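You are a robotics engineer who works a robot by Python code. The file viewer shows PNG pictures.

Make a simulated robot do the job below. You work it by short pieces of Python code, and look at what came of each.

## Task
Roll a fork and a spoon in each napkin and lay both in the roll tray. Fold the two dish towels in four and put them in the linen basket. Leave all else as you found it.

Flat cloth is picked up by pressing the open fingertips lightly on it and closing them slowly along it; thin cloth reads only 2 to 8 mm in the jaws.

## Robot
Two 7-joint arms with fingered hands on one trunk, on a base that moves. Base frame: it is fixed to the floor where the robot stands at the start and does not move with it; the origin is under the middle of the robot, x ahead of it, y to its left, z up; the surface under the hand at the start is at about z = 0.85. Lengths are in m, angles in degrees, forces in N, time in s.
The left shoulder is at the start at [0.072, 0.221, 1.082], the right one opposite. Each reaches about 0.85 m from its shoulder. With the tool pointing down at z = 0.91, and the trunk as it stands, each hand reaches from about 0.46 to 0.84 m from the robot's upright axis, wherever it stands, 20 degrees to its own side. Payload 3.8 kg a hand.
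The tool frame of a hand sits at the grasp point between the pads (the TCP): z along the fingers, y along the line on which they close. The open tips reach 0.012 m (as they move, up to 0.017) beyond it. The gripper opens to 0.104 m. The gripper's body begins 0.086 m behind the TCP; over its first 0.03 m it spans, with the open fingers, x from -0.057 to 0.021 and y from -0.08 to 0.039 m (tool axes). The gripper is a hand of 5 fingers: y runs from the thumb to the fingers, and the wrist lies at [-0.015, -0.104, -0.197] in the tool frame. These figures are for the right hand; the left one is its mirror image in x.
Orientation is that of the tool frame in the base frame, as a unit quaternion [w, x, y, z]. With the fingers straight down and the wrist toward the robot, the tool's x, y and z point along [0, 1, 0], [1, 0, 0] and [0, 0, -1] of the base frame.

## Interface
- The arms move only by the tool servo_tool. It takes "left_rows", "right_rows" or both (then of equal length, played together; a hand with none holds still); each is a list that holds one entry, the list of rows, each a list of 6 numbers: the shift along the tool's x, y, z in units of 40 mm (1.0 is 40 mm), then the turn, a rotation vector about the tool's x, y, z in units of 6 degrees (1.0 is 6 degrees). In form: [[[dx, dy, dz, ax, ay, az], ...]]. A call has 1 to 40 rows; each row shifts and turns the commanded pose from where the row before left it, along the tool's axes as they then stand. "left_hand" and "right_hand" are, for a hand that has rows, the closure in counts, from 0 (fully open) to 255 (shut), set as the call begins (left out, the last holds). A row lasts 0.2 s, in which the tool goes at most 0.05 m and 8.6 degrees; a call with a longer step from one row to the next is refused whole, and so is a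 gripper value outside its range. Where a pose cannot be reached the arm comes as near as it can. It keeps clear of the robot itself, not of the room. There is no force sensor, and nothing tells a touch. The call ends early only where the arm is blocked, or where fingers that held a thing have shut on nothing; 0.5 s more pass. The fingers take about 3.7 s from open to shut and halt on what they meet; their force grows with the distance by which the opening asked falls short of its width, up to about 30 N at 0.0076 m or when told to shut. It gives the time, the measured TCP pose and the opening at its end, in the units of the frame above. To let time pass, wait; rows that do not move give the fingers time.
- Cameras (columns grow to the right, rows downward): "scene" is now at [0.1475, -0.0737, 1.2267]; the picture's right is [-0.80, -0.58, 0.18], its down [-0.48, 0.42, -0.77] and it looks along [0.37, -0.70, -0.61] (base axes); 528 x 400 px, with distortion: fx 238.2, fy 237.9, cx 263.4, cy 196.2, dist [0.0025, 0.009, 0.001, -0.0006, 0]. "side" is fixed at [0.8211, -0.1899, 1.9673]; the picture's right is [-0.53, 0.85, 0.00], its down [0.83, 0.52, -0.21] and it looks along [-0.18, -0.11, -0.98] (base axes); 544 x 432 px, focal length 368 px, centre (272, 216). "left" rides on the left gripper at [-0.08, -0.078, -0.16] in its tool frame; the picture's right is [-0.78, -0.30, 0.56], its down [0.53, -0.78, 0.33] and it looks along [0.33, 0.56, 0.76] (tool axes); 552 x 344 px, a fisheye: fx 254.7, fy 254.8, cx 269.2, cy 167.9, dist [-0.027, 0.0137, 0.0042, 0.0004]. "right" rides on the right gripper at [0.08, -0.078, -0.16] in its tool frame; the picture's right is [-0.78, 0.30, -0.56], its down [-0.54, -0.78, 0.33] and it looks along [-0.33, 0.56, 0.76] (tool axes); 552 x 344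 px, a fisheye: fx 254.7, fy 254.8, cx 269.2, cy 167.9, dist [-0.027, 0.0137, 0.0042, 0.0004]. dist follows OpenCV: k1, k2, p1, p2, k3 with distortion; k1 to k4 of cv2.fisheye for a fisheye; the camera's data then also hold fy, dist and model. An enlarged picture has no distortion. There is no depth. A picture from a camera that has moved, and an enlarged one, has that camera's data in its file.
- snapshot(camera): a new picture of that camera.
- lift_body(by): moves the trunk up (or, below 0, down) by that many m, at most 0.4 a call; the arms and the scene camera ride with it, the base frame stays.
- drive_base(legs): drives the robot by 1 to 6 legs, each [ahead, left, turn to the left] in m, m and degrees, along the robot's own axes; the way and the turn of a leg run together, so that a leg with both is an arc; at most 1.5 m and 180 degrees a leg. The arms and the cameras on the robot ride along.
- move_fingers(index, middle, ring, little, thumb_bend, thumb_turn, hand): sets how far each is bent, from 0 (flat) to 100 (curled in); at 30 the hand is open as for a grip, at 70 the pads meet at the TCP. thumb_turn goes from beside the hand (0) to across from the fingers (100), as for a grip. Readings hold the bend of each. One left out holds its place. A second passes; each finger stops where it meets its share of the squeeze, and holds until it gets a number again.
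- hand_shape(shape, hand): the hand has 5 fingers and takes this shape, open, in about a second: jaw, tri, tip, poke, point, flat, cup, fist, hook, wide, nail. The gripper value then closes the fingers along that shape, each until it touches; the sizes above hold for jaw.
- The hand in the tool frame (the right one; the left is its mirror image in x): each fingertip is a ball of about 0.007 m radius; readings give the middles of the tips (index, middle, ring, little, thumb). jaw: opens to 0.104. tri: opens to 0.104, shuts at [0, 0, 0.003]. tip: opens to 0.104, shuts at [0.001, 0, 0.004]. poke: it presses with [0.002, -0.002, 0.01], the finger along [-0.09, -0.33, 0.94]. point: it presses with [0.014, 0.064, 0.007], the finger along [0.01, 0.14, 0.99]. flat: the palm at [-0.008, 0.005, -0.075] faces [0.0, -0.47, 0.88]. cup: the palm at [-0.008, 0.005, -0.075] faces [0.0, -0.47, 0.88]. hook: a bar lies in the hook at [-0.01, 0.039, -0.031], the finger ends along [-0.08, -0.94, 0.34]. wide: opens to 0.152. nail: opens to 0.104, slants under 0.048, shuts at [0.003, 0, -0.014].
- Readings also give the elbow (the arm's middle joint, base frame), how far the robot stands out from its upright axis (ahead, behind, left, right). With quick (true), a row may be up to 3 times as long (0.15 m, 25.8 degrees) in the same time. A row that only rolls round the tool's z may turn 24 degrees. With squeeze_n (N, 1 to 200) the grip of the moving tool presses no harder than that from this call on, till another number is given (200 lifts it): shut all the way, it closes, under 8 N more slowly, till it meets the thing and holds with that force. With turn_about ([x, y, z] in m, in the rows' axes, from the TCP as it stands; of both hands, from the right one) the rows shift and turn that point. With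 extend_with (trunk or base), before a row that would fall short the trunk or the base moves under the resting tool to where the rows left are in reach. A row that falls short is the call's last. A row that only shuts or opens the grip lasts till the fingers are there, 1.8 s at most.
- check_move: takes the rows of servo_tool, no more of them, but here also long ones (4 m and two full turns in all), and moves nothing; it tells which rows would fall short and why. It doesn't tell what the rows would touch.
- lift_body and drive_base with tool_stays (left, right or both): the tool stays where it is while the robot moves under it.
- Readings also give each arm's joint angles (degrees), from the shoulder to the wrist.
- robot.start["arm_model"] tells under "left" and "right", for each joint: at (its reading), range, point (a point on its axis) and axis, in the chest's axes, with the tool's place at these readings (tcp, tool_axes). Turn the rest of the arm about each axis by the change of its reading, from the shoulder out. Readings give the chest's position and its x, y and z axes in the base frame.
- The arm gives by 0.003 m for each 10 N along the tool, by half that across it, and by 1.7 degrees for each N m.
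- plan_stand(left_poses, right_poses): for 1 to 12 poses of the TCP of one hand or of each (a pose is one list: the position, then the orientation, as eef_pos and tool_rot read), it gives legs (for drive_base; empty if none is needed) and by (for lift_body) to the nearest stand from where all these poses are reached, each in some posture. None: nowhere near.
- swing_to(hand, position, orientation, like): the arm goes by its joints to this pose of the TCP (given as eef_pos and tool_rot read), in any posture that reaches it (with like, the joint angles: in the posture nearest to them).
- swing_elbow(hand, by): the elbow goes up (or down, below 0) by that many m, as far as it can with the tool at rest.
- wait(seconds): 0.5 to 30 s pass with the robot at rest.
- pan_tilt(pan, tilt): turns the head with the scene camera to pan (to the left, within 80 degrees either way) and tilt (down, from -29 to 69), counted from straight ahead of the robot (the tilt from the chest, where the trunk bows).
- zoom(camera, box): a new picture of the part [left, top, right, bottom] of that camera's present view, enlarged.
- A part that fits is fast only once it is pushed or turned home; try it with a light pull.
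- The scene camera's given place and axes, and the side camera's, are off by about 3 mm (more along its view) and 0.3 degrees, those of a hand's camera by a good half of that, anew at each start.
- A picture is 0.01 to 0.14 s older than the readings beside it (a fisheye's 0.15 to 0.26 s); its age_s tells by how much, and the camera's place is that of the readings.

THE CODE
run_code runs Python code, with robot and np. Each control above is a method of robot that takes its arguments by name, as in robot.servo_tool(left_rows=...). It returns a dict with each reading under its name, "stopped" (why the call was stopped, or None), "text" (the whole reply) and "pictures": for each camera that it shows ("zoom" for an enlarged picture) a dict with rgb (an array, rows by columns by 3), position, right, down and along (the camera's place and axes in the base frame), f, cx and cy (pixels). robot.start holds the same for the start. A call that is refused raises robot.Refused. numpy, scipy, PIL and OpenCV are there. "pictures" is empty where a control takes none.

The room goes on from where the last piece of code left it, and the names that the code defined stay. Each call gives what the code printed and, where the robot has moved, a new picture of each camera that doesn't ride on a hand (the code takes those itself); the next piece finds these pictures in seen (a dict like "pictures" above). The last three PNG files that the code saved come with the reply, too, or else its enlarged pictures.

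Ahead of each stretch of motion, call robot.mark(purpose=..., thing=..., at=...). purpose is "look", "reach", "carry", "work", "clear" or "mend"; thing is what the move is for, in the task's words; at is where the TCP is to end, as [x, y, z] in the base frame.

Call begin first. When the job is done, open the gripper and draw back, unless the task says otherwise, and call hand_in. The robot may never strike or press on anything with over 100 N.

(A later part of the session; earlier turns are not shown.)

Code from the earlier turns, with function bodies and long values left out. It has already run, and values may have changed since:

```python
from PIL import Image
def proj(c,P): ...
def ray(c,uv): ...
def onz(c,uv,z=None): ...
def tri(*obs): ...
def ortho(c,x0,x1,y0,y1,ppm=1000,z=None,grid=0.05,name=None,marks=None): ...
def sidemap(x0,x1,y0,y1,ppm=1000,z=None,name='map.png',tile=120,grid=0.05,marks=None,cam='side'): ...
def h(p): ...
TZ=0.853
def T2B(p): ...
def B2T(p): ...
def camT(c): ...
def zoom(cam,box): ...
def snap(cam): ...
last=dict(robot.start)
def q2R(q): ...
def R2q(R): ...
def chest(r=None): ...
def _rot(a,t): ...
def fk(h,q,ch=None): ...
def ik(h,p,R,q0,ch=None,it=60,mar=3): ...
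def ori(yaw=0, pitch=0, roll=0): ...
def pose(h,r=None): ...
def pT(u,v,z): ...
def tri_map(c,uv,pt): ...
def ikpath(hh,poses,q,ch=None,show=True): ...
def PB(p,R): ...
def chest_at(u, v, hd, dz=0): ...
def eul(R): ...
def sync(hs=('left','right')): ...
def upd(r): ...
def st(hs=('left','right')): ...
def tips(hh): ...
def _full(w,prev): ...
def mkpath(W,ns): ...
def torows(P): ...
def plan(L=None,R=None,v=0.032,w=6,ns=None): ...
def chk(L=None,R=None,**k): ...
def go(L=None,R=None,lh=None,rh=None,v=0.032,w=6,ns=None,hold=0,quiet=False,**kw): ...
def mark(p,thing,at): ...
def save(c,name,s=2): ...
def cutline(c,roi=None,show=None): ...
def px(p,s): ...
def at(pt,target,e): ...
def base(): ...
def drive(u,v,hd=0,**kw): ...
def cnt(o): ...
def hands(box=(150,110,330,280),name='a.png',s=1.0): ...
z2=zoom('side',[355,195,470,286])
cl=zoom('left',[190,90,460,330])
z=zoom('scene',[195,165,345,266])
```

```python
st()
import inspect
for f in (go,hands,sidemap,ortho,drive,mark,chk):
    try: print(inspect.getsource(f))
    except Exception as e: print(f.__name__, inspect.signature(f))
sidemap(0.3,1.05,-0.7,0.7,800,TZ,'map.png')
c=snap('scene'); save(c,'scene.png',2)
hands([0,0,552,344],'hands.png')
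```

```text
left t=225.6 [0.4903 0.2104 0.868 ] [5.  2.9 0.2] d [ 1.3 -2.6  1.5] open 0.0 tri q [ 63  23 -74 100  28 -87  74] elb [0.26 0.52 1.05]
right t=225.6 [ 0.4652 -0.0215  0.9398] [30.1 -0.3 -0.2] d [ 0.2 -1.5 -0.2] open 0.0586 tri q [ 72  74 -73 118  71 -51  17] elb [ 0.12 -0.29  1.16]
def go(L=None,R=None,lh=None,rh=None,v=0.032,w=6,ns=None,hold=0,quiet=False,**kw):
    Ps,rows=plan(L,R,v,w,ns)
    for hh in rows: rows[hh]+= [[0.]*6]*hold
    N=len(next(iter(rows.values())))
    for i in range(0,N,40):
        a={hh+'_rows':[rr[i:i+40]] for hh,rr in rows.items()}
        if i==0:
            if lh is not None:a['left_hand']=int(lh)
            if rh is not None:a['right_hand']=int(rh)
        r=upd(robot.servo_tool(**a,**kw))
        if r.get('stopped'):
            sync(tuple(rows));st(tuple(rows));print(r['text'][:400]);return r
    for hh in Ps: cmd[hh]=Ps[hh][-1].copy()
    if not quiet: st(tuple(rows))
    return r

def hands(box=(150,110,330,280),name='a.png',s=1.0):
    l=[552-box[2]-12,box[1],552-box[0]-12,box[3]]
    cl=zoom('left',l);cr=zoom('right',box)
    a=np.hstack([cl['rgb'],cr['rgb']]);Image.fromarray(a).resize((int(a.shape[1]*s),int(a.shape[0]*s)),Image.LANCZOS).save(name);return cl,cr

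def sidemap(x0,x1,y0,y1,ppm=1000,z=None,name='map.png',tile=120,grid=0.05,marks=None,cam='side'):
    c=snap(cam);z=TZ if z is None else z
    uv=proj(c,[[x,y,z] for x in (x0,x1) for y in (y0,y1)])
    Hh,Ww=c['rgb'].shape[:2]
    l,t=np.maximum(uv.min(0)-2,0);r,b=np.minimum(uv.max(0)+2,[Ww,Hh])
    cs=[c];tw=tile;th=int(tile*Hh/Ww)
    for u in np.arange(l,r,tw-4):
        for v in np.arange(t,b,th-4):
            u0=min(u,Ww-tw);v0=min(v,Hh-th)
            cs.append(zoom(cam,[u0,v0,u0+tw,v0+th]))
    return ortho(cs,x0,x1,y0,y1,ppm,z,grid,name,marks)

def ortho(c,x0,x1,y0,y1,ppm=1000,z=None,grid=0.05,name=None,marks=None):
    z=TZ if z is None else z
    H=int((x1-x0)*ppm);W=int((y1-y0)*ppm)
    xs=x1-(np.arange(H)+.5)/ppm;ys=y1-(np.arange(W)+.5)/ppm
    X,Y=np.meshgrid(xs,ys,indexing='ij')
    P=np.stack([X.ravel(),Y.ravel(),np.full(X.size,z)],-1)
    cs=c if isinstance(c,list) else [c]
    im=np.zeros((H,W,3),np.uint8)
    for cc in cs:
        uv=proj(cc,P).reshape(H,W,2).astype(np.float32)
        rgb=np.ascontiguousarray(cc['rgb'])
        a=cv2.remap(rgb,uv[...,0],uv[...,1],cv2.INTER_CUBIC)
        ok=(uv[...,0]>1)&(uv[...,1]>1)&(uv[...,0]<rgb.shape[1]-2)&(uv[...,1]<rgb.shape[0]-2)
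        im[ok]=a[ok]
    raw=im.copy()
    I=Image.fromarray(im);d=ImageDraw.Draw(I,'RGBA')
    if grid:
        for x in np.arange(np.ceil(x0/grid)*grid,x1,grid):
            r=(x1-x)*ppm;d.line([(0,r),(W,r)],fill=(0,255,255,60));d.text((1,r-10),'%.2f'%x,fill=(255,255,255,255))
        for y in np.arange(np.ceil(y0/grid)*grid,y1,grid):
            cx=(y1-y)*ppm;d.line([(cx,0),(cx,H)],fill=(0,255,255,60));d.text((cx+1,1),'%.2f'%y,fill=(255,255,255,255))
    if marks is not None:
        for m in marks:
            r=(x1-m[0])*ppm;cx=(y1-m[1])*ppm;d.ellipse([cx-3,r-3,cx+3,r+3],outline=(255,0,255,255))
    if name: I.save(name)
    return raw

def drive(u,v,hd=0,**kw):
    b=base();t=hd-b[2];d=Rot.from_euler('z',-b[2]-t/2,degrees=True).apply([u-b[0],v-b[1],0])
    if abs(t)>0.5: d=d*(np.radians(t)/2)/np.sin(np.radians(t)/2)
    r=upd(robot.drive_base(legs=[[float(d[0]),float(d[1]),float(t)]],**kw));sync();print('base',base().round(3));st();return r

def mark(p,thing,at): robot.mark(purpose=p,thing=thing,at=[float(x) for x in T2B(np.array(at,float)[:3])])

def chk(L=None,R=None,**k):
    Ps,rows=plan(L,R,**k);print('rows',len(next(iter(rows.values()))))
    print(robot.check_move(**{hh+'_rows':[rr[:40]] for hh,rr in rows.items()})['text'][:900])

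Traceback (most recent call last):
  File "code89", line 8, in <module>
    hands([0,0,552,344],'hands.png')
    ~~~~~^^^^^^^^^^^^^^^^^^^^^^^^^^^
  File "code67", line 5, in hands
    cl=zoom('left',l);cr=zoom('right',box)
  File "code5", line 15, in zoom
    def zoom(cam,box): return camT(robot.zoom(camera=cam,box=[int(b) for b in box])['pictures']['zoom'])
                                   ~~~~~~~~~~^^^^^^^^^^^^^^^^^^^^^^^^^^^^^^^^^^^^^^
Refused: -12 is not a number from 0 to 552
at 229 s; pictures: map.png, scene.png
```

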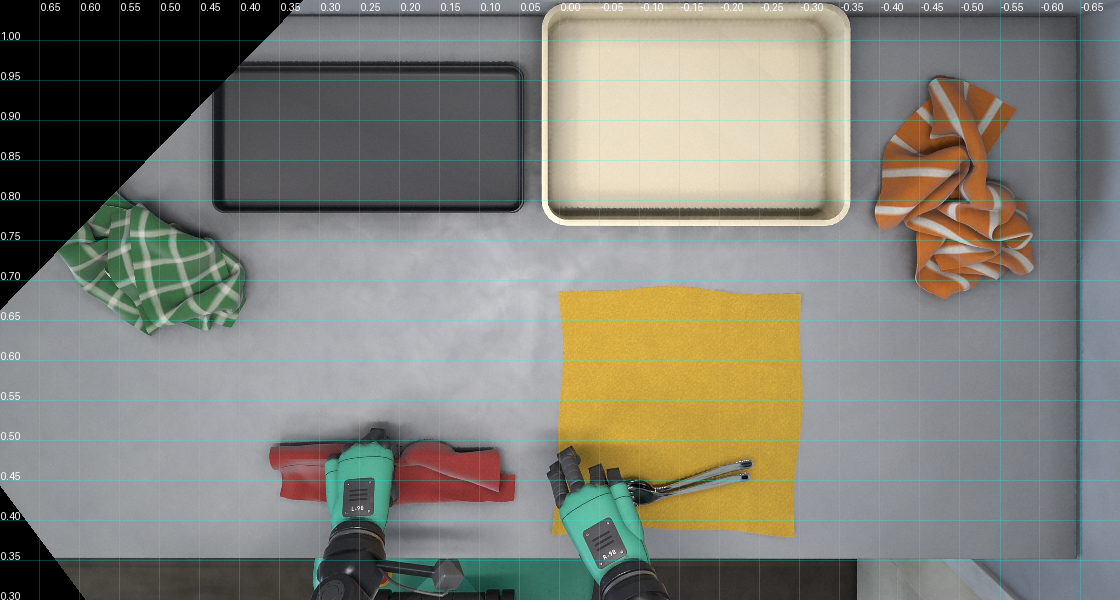

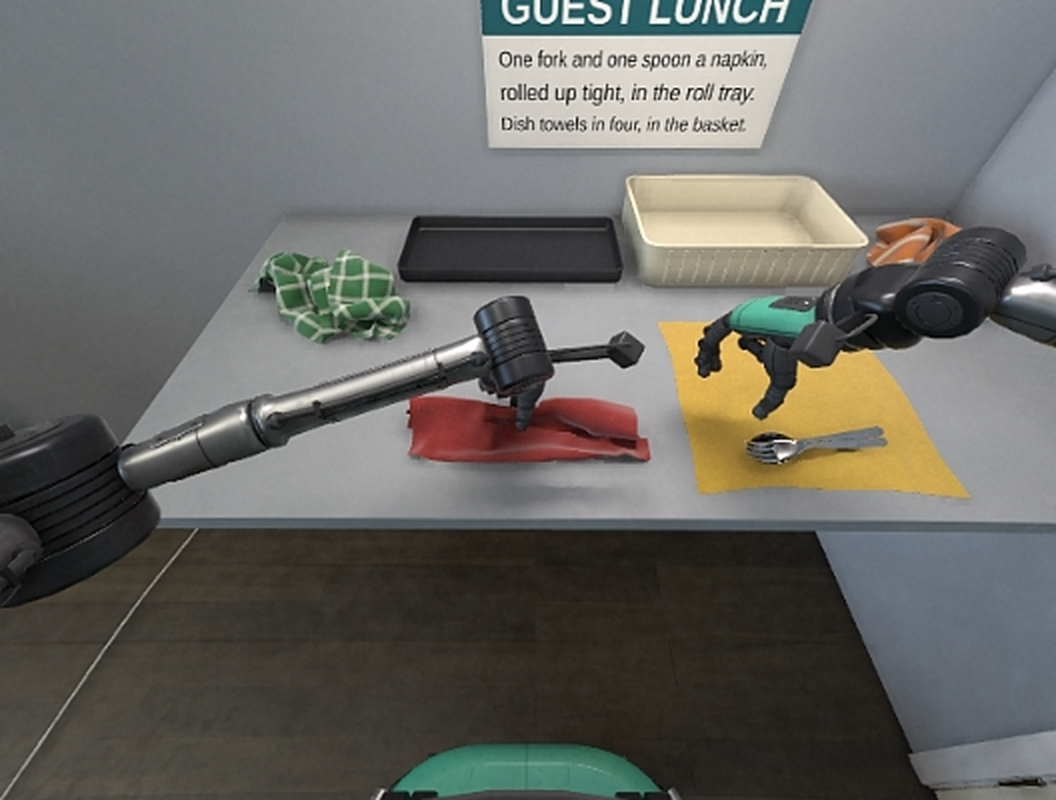

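```python
print(tips('left').round(4))
hands([100,60,420,300],'hands.png')
c=zoom('scene',[190,175,340,250]); save(c,'scene.png',1.5)
c=snap('right'); save(c,'r.png',2)
```

```text
[[0.4925 0.2016 0.8646]
 [0.4928 0.2185 0.8624]
 [0.4875 0.235  0.9327]
 [0.4857 0.2469 0.939 ]
 [0.4774 0.2109 0.8639]]
at 229 s; pictures: hands.png, scene.png, r.png
```

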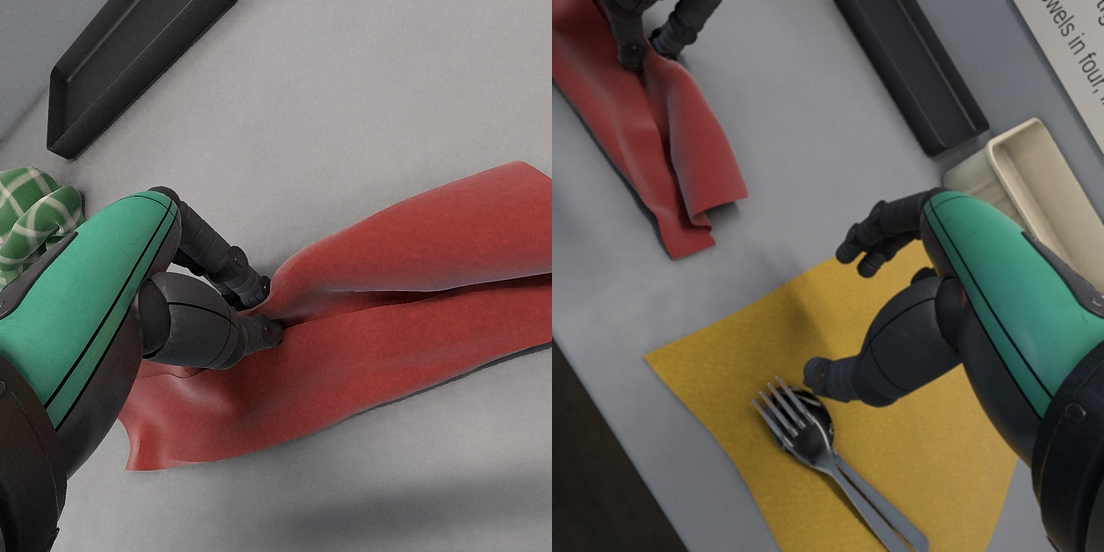

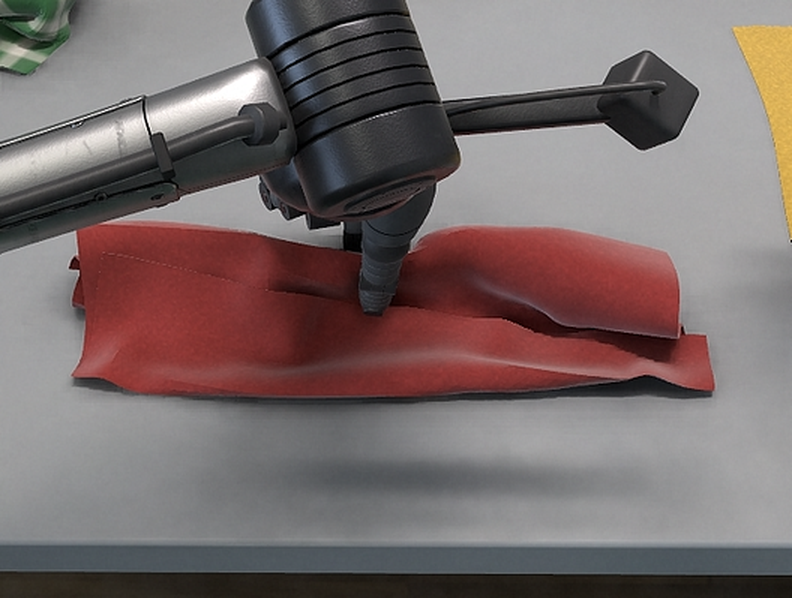

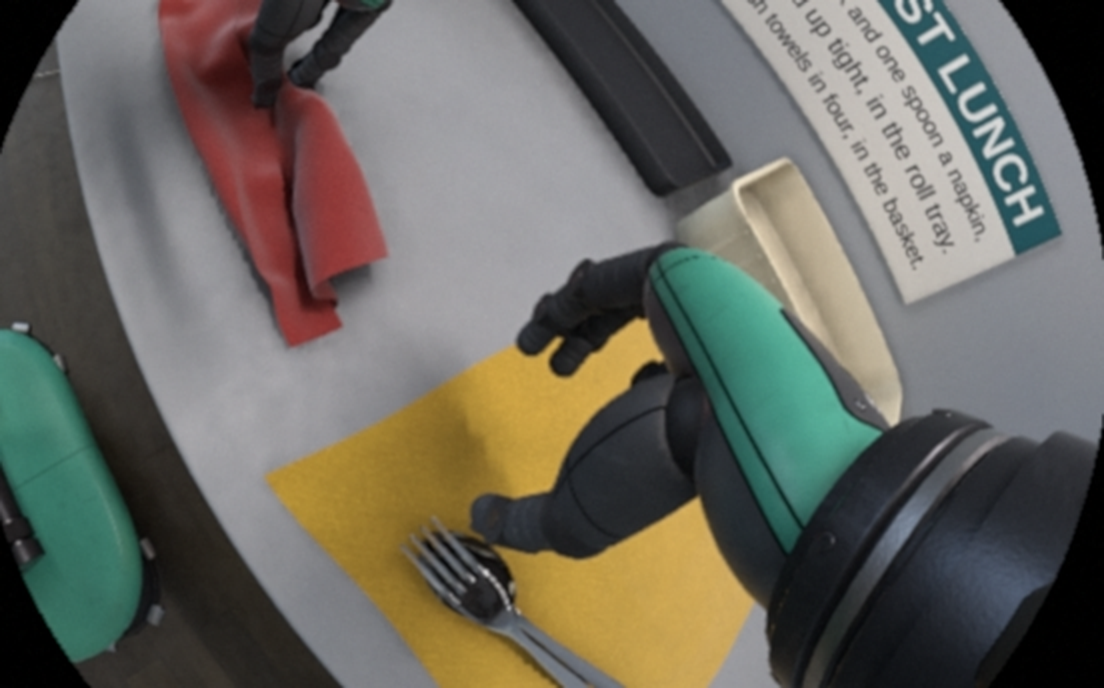

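```python
mark('work','red napkin',[0.56,0.213,0.955])
r=go(L=[[0.492,0.213,0.885,5,3,0],[0.52,0.213,0.925,3,3,0],[0.56,0.213,0.955,0,3,0]],lh=255,squeeze_n=15,ns=[3,3,3])
c=zoom('scene',[170,130,360,260]); save(c,'scene.png',1.5)
c=snap('right'); save(c,'r.png',2)
c=snap('left'); save(c,'l.png',2)
```

```text
left t=231.4 [0.5606 0.2112 0.9555] [-0.1  2.7  0.2] d [ 0.6 -1.8  0.5] open 0.0 tri q [ 74  19 -68  87  38 -86  59] elb [0.29 0.5  1.1 ]
at 232 s; pictures: scene, side, scene.png, r.png, l.png
```

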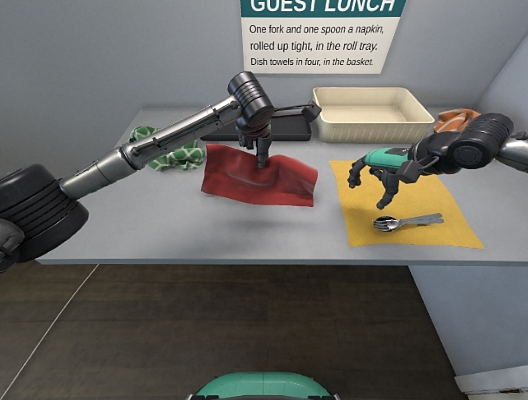

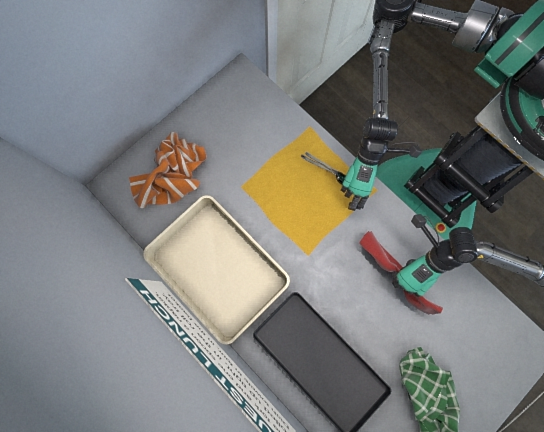

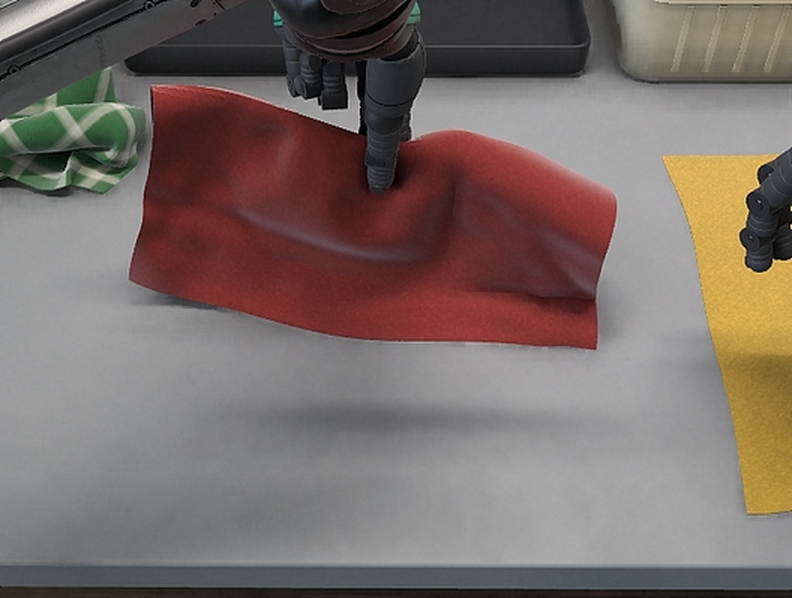

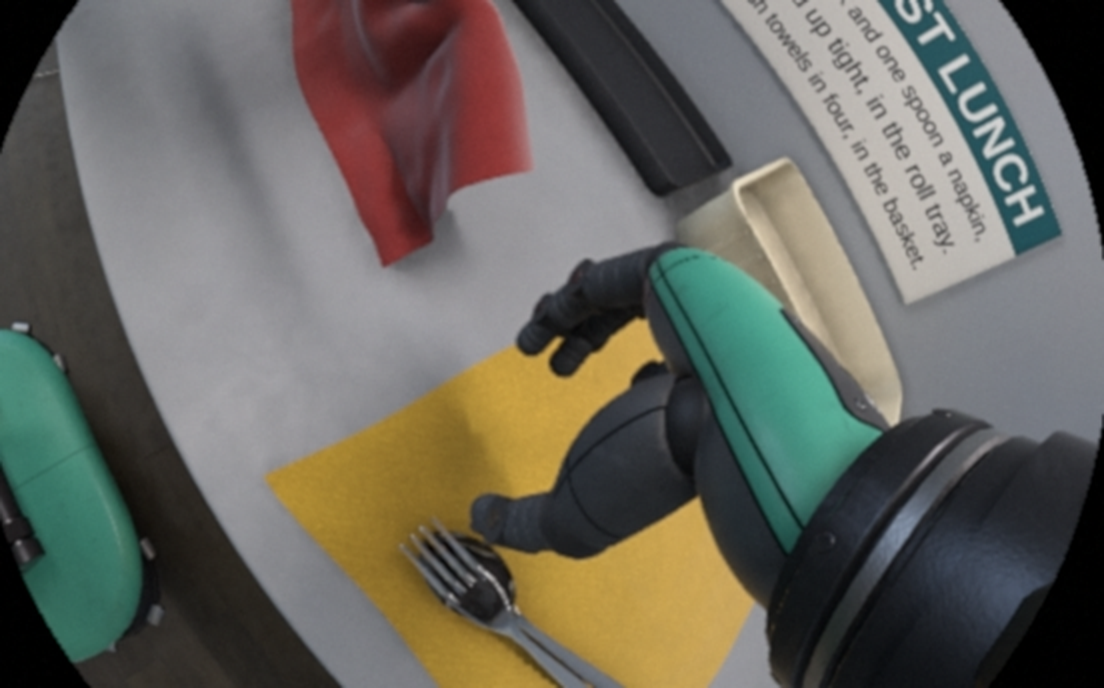

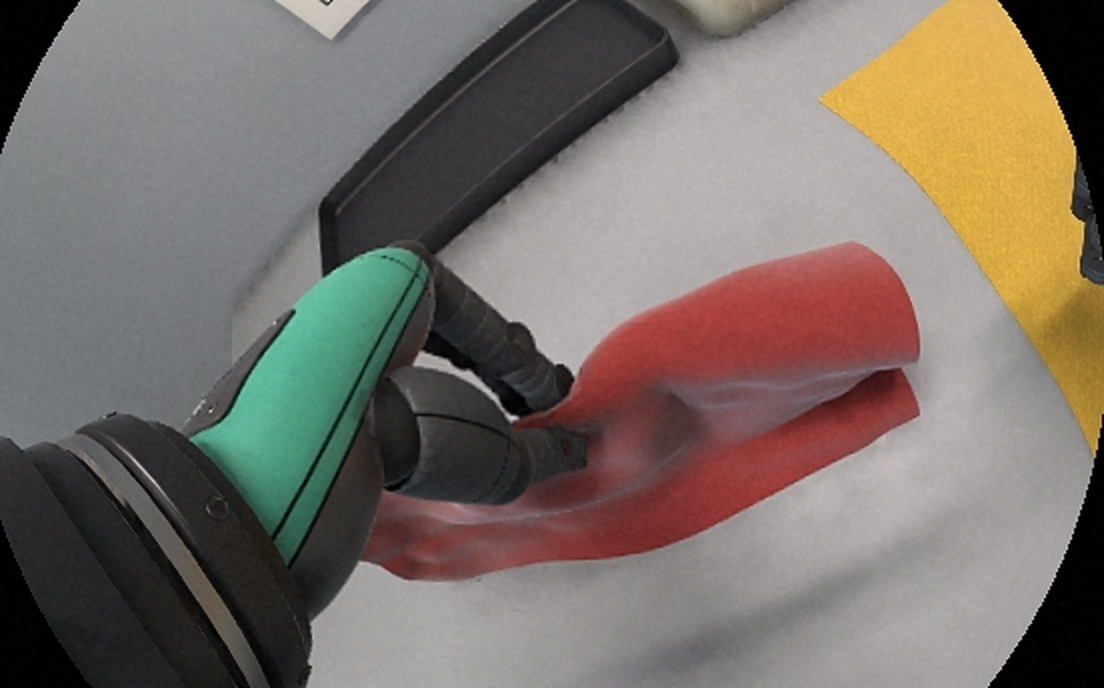

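```python
sidemap(0.46,0.66,0.02,0.42,2500,0.945,'map.png',tile=90,grid=0.02)
c=zoom('right',[130,0,290,140]); save(c,'r.png',1.5)
c=zoom('left',[250,100,480,290]); save(c,'l.png',1.5)
cs=zoom('scene',[170,130,360,260])
for p in [(130,281),(250,315),(380,340),(597,349)]:
    print(onz(cs,px(p,1.5),0.857).round(3))
```

```text
[0.556 0.375 0.857]
[0.527 0.294 0.857]
[0.506 0.211 0.857]
[0.499 0.078 0.857]
at 232 s; pictures: map.png, r.png, l.png
```

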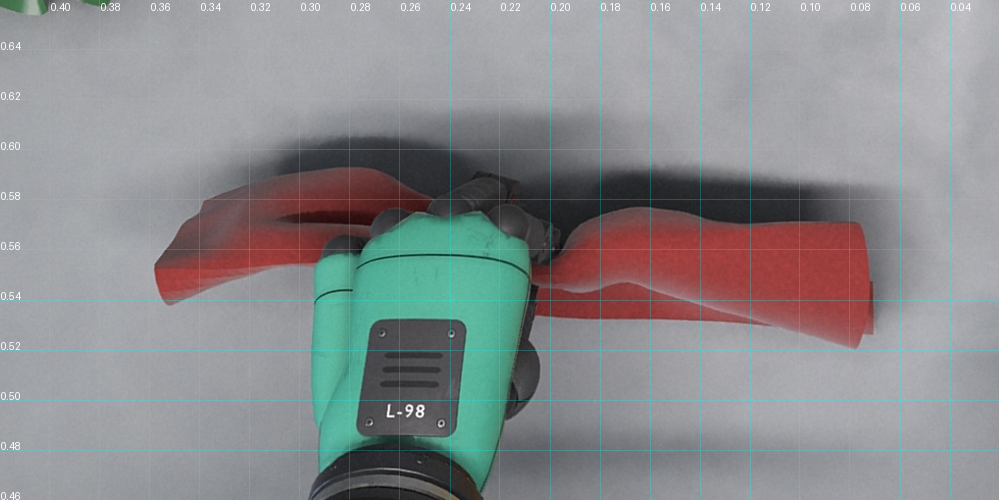

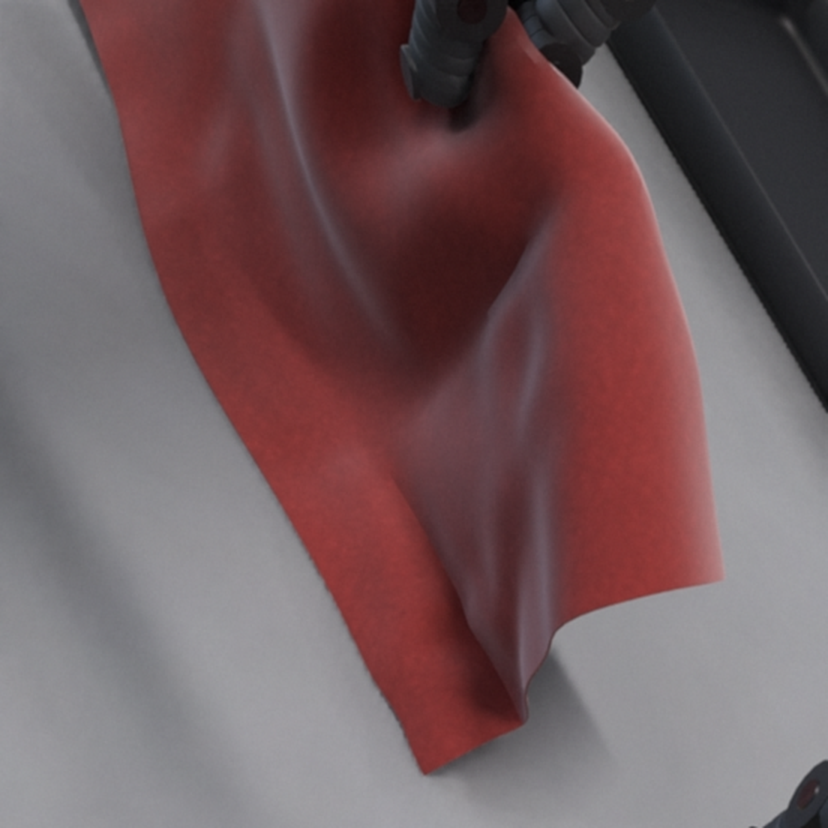

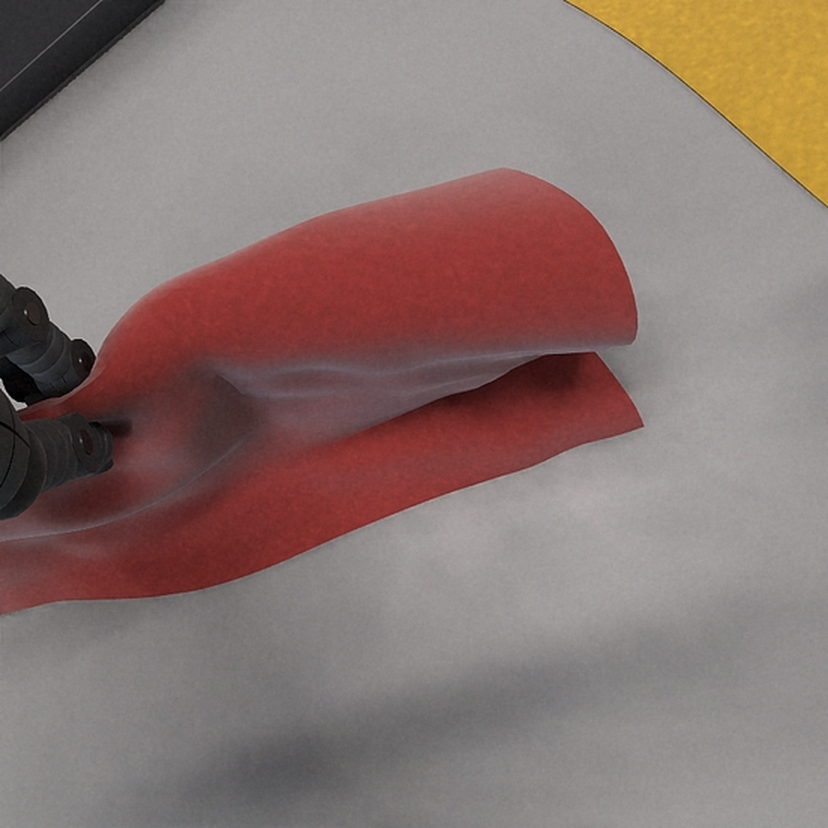

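```python
W=[[0.61,0.213,0.99,0,3,-5],[0.64,0.213,1.0,0,5,-6],[0.615,0.213,0.965,0,8,-6],[0.565,0.213,0.915,0,14,-4],[0.51,0.213,0.874,0,20,0]]
chk(L=W,ns=[3,2,3,4,4])
print(robot.start['arm_model']['left'])
```

```text
rows 16
every row is in reach
left fingertips at the last pose, as now bent (base frame): [[0.546, 0.078, 0.869], [0.548, 0.093, 0.868], [0.57, 0.108, 0.939], [0.573, 0.119, 0.943], [0.536, 0.09, 0.874]]
{'at': [120.9, 13.31, -81.1, 98.23, 72.25, -96.43, 82.69], 'range': [[-66.0, 170.0], [-23.0, 147.0], [-147.0, 147.0], [2.0, 144.0], [-164.0, 164.0], [-115.0, 115.0], [-172.0, 172.0]], 'point': [[0.0397, 0.1522, 0.0002], [0.0397, 0.2212, 0.0002], [0.1129, 0.2414, 0.044], [0.287, 0.26, 0.1535], [0.3114, 0.1594, 0.1877], [0.3102, -0.0602, 0.2268], [0.3523, -0.0605, 0.1914]], 'axis': [[0.0, -1.0, 0.0001], [-0.5137, 0.0001, 0.858], [-0.8349, -0.2302, -0.4999], [0.5381, -0.1506, -0.8293], [0.0051, 0.9845, -0.1755], [-0.6387, -0.1319, -0.7581], [-0.7652, 0.0049, 0.6438]], 'slides': [False, False, False, False, False, False, False], 'tcp': [0.4561, -0.0764, 0.058], 'tool_axes': [[0.0008, 1.0, -0.0067], [0.9747, 0.0007, 0.2236], [0.2236, -0.0067, -0.9746]]}
at 232 s; pictures: scene, side
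```

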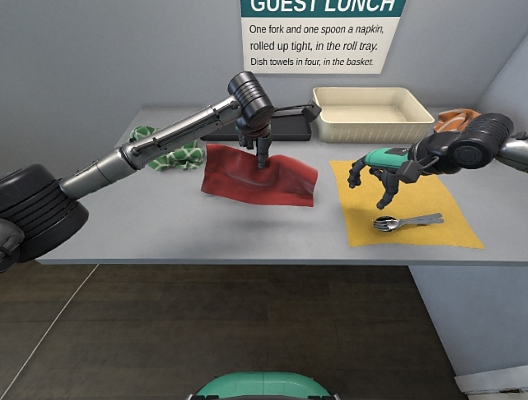

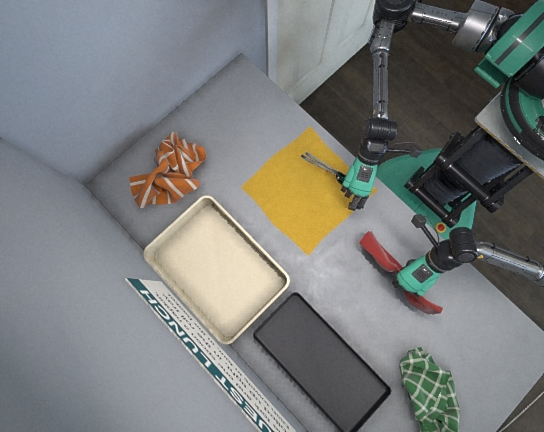

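```python
W[-1][2]=0.877
mark('work','red napkin',W[-1])
r=go(L=W,ns=[3,2,3,4,5],squeeze_n=15)
sidemap(0.42,0.70,0.02,0.42,2500,0.86,'map.png',tile=90,grid=0.02)
c=snap('right'); save(c,'r.png',2)
c=snap('left'); save(c,'l.png',2)
```

```text
left t=236.0 [0.5104 0.2111 0.8775] [-0.2 20.1 -0. ] d [ 0.4 -1.9  0.5] open 0.0 tri q [ 68  17 -68  81  48 -88  56] elb [0.28 0.49 1.07]
at 236 s; pictures: scene, side, map.png, r.png, l.png
```

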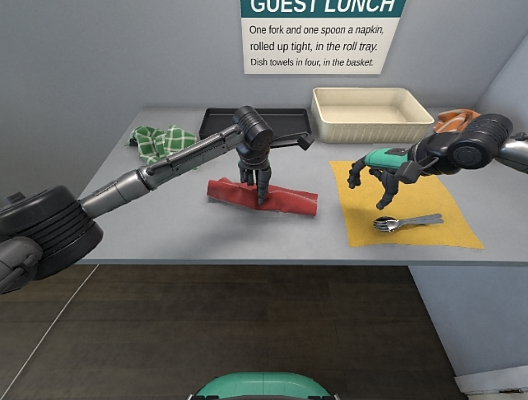

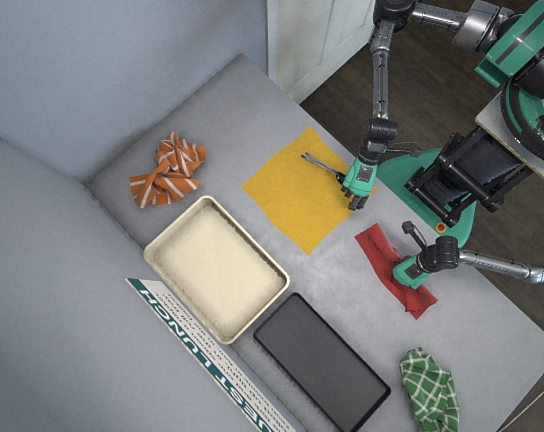

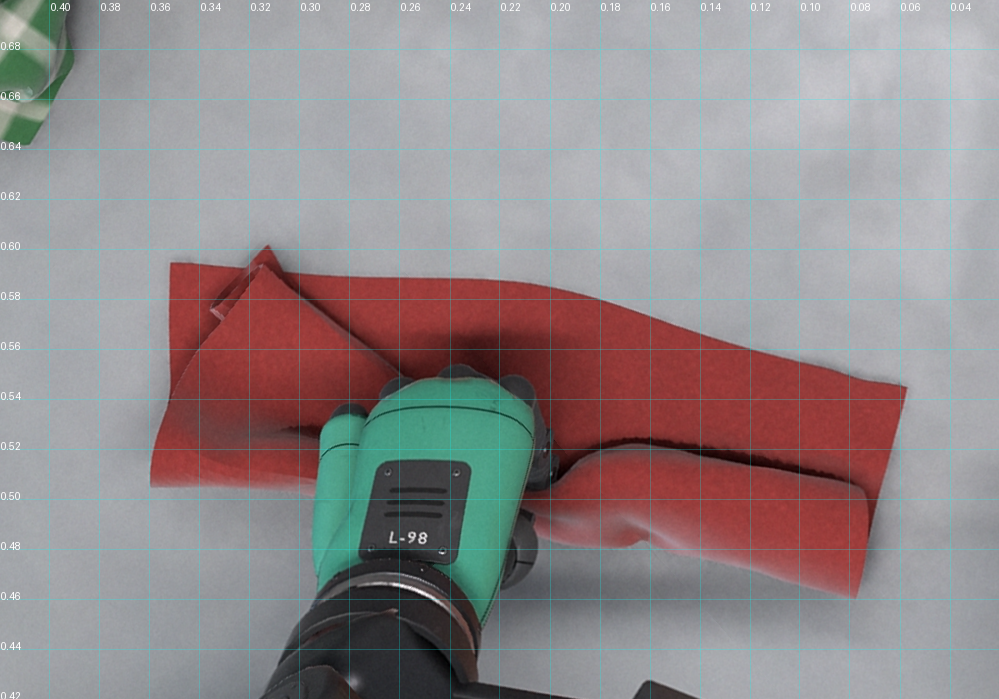

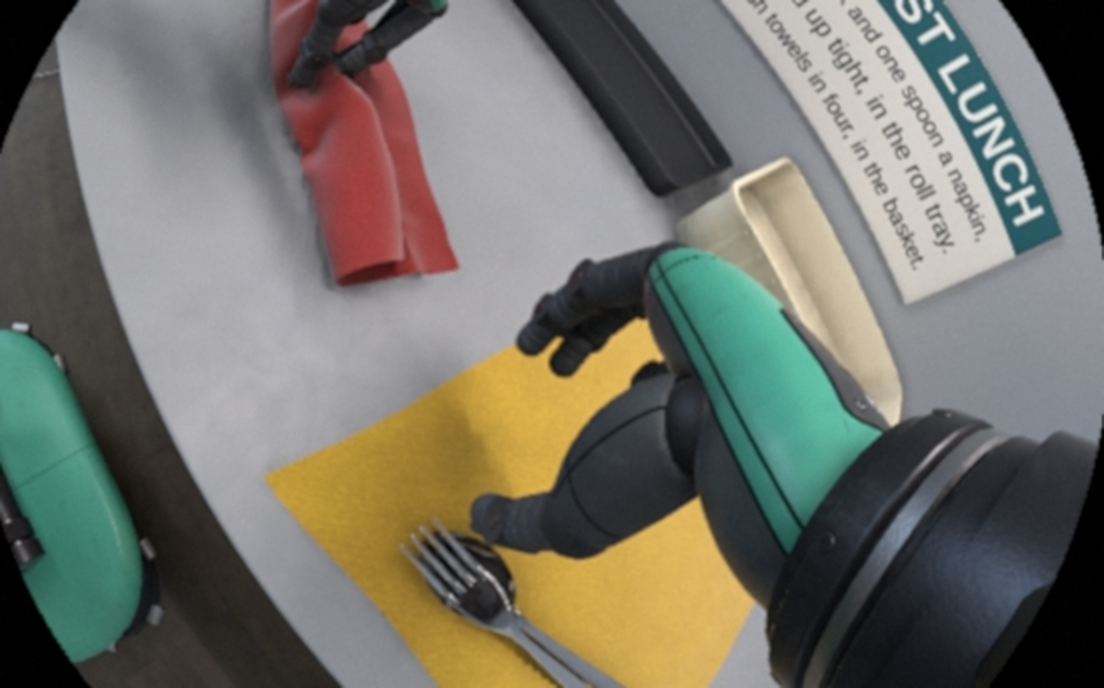

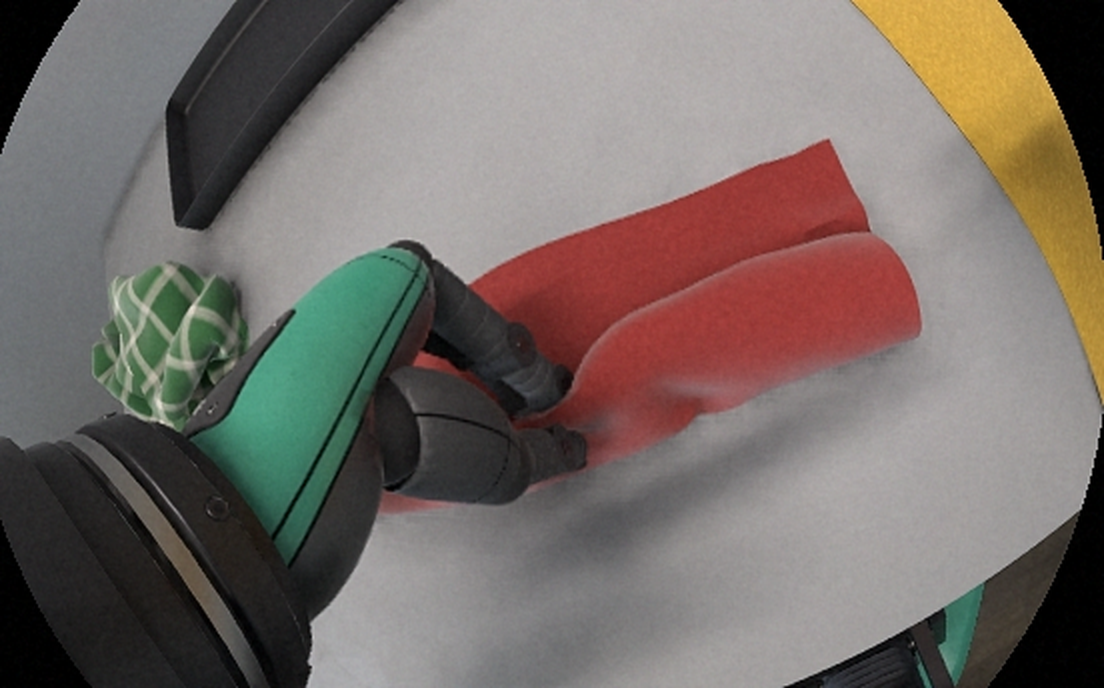

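```python
c=snap('side'); uv=proj(c,[[0.56,0.32,0.86]])[0]; print(uv)
c=zoom('side',[uv[0]-25,uv[1]-20,uv[0]+25,uv[1]+20]); save(c,'a.png',1.5)
c=zoom('scene',[195,160,285,225]); save(c,'b.png',1.7)
c=zoom('right',[140,60,250,160]); save(c,'r.png',1.3)
```

```text
[416.08342922 303.60328873]
at 236 s; pictures: a.png, b.png, r.png
```

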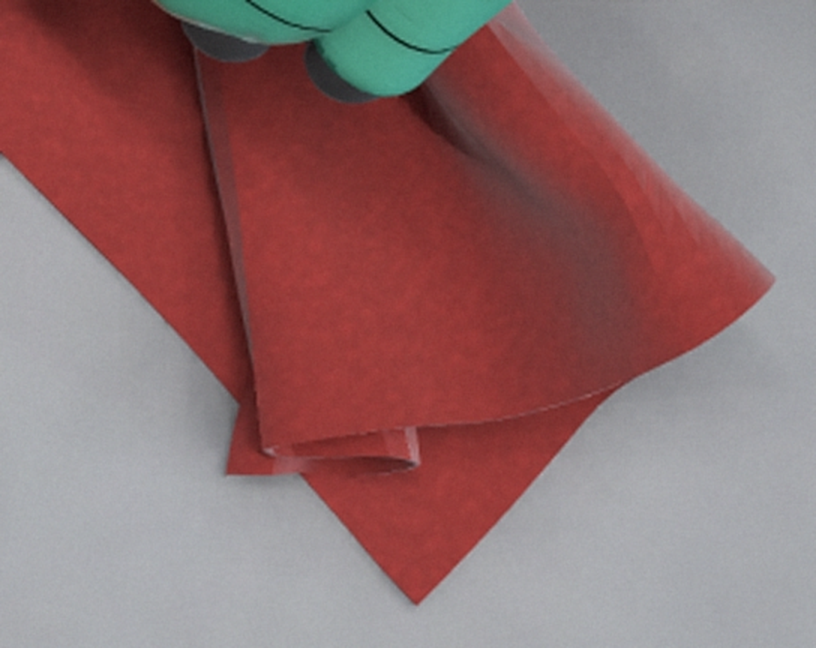

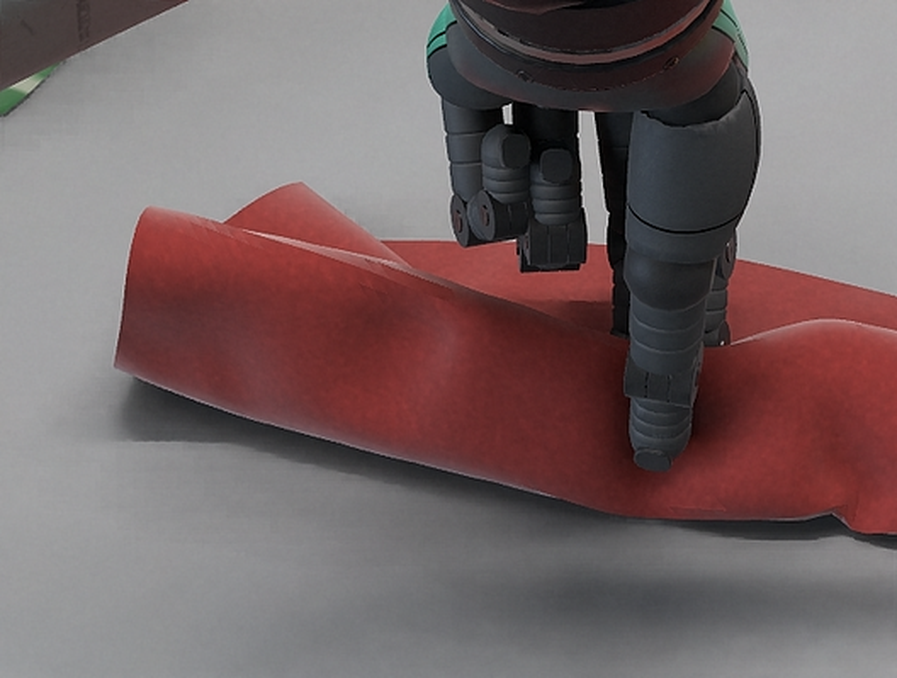

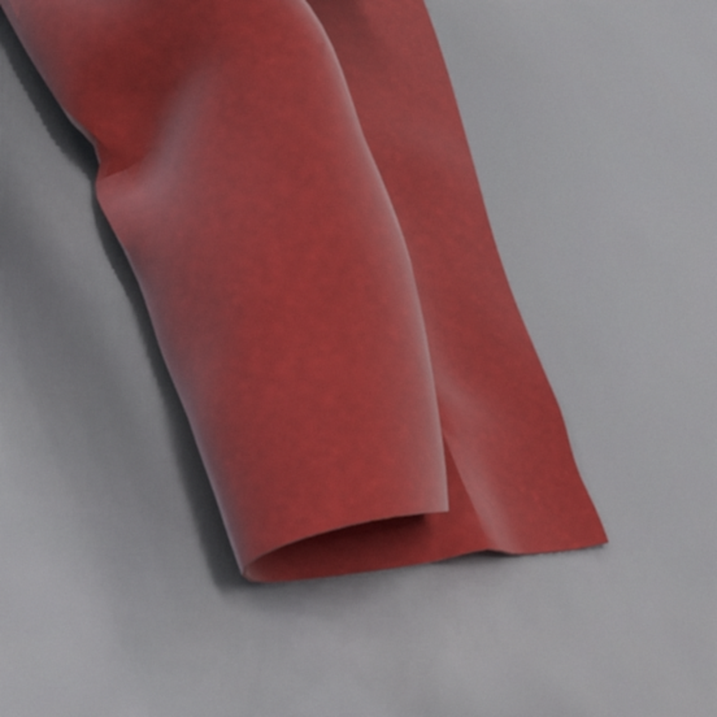

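```python
Wr=[[0.50,-0.02,0.925,70,-32,0]]
chk(R=Wr)
R_=ori(70,-32,0);print(np.array(Wr[0][:3])+R_@np.array([0.08,-0.078,-0.16]))
```

```text
rows 9
every row is in reach
right fingertips at the last pose, as now bent (base frame): [[0.492, -0.103, 0.941], [0.507, -0.113, 0.941], [0.483, -0.179, 0.968], [0.49, -0.19, 0.973], [0.465, -0.162, 0.902]]
[ 0.37320184 -0.13447074  1.01935399]
at 236 s; pictures: scene, side
```

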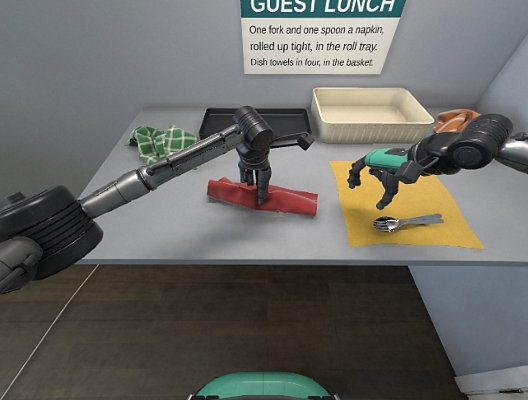

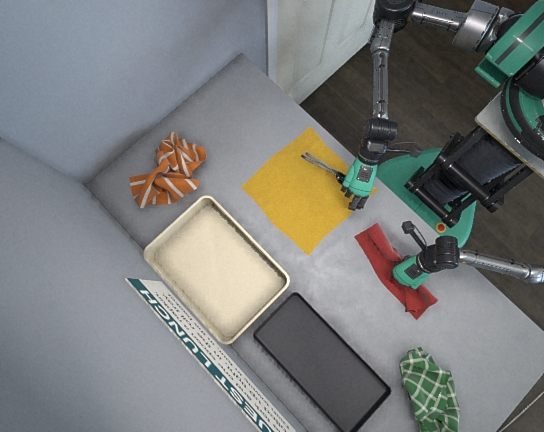

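```python
for w in ([0.56,-0.03,0.925,55,-38,-15],[0.56,-0.03,0.925,45,-35,-20],[0.57,-0.03,0.925,60,-45,-10]):
    R_=ori(*w[3:]);cp=np.array(w[:3])+R_@np.array([0.08,-0.078,-0.16]);d=np.array([0.485,0.075,0.865])-cp
    al=R_@np.array([-0.33,0.56,0.76])
    print(cp.round(3),np.degrees(np.arctan2(-d[2],np.hypot(*d[:2]))),np.degrees(np.arctan2(d[0],d[1])),np.degrees(np.arccos(al@d/np.linalg.norm(d))),(np.array(w[:3])+R_@np.array([-0.015,-0.104,-0.197])).round(3))
    chk(R=[w])
```

```text
[ 0.38  -0.08   0.982] 32.14756871918168 34.08731035347805 37.50737226282175 [ 0.415 -0.174  1.014]
rows 8
every row is in reach
right fingertips at the last pose, as now bent (base frame): [[0.557, -0.132, 0.943], [0.566, -0.147, 0.947], [0.513, -0.195, 0.968], [0.514, -0.207, 0.975], [0.517, -0.179, 0.899]]
[ 0.373 -0.033  0.981] 36.69360174729283 45.96412681676902 41.0302506708512 [ 0.385 -0.13   1.021]
rows 7
every row is in reach
right fingertips at the last pose, as now bent (base frame): [[0.563, -0.136, 0.941], [0.569, -0.152, 0.946], [0.506, -0.185, 0.97], [0.504, -0.196, 0.978], [0.513, -0.176, 0.901]]
[ 0.399 -0.112  0.971] 27.31298005729298 24.55893076811279 38.13329203068131 [ 0.447 -0.204  0.99 ]
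rows 9
every row is in reach
right fingertips at the last pose, as now bent (base frame): [[0.562, -0.135, 0.947], [0.573, -0.148, 0.949], [0.526, -0.206, 0.961], [0.529, -0.219, 0.967], [0.531, -0.18, 0.896]]
at 236 s; pictures: scene, side
```

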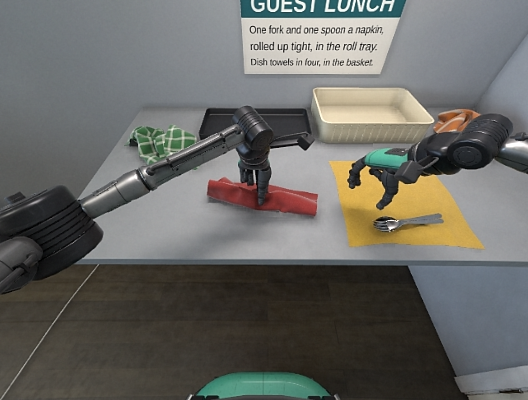

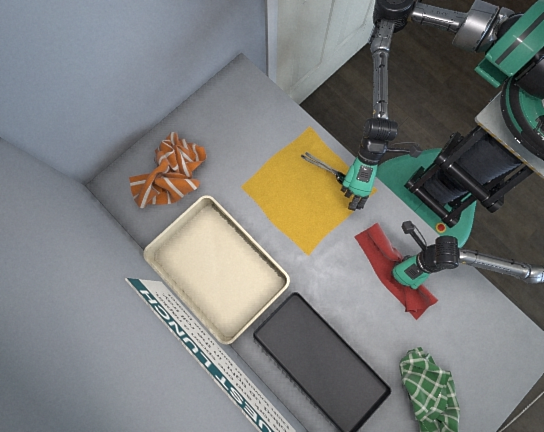

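```python
w=[0.58,-0.04,0.928,60,-45,-10]
mark('look','red napkin',w)
r=go(R=[w],w=7)
c=snap('right'); uv=proj(c,[[0.495,0.075,0.865]])[0]; print(uv)
c=zoom('right',[uv[0]-70,uv[1]-60,uv[0]+70,uv[1]+50]); save(c,'r.png',1.8)
```

```text
right t=239.1 [ 0.5802 -0.041   0.9273] [ 59.8 -45.3  -9.7] d [ 0.2 -1.  -0.7] open 0.0588 tri q [ 34  54 -34  78 145 -43 -98] elb [ 0.13 -0.24  1.04]
[ 98.92828415 147.49799227]
at 240 s; pictures: scene, side, r.png
```

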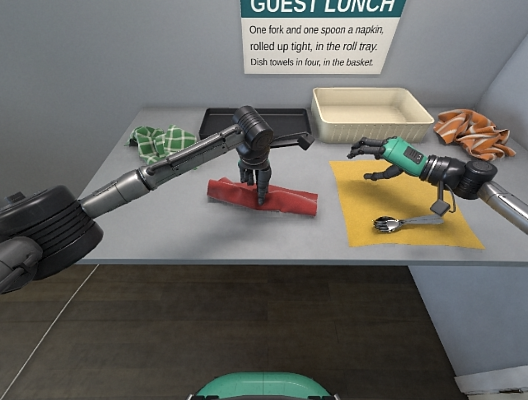

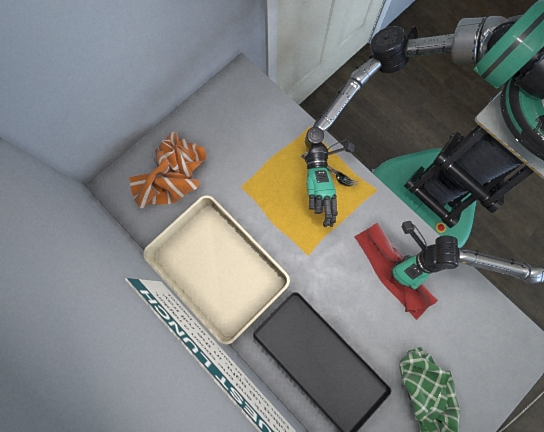

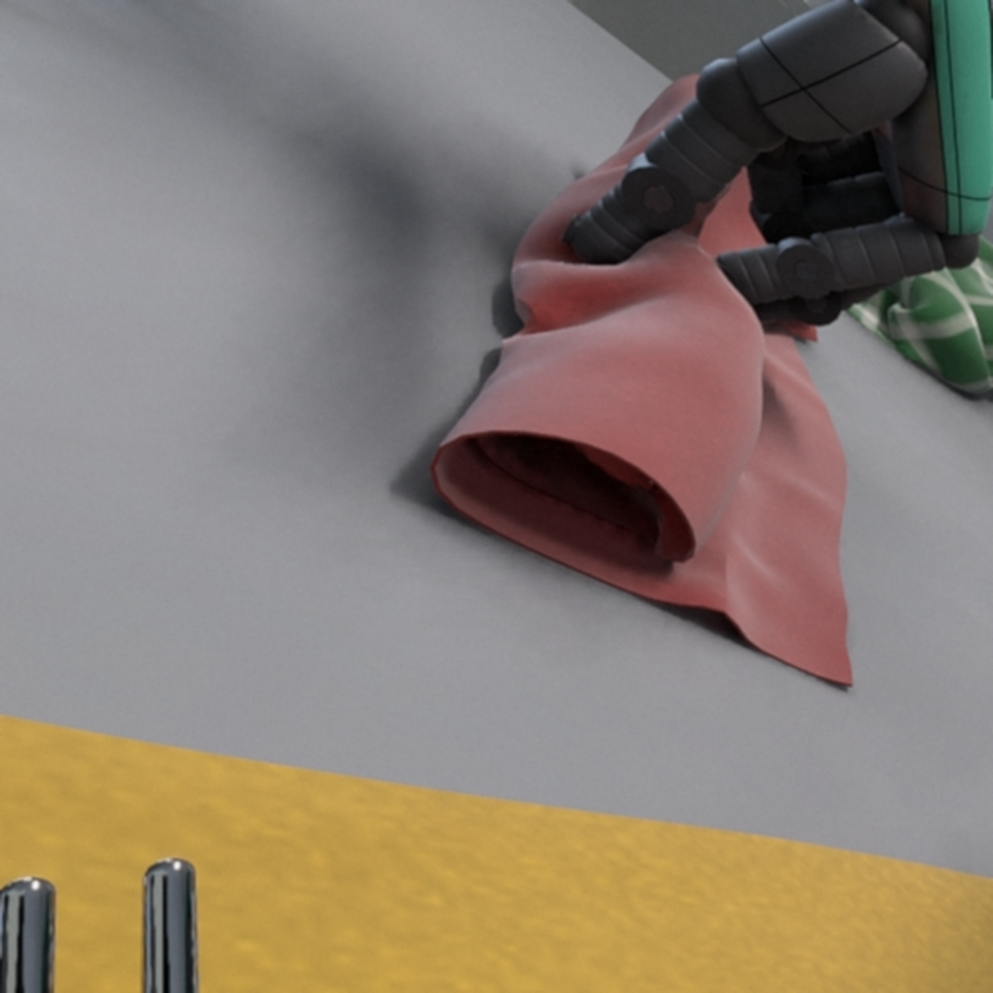

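```python
c=zoom('right',[uv[0]-22,uv[1]-15,uv[0]+36,uv[1]+28])
a=(255*(c['rgb']/255.)**0.45).astype(np.uint8);Image.fromarray(a).resize((1100,int(1100*a.shape[0]/a.shape[1])),Image.LANCZOS).save('r.png')
```

```text
at 242 s; pictures: r.png
```

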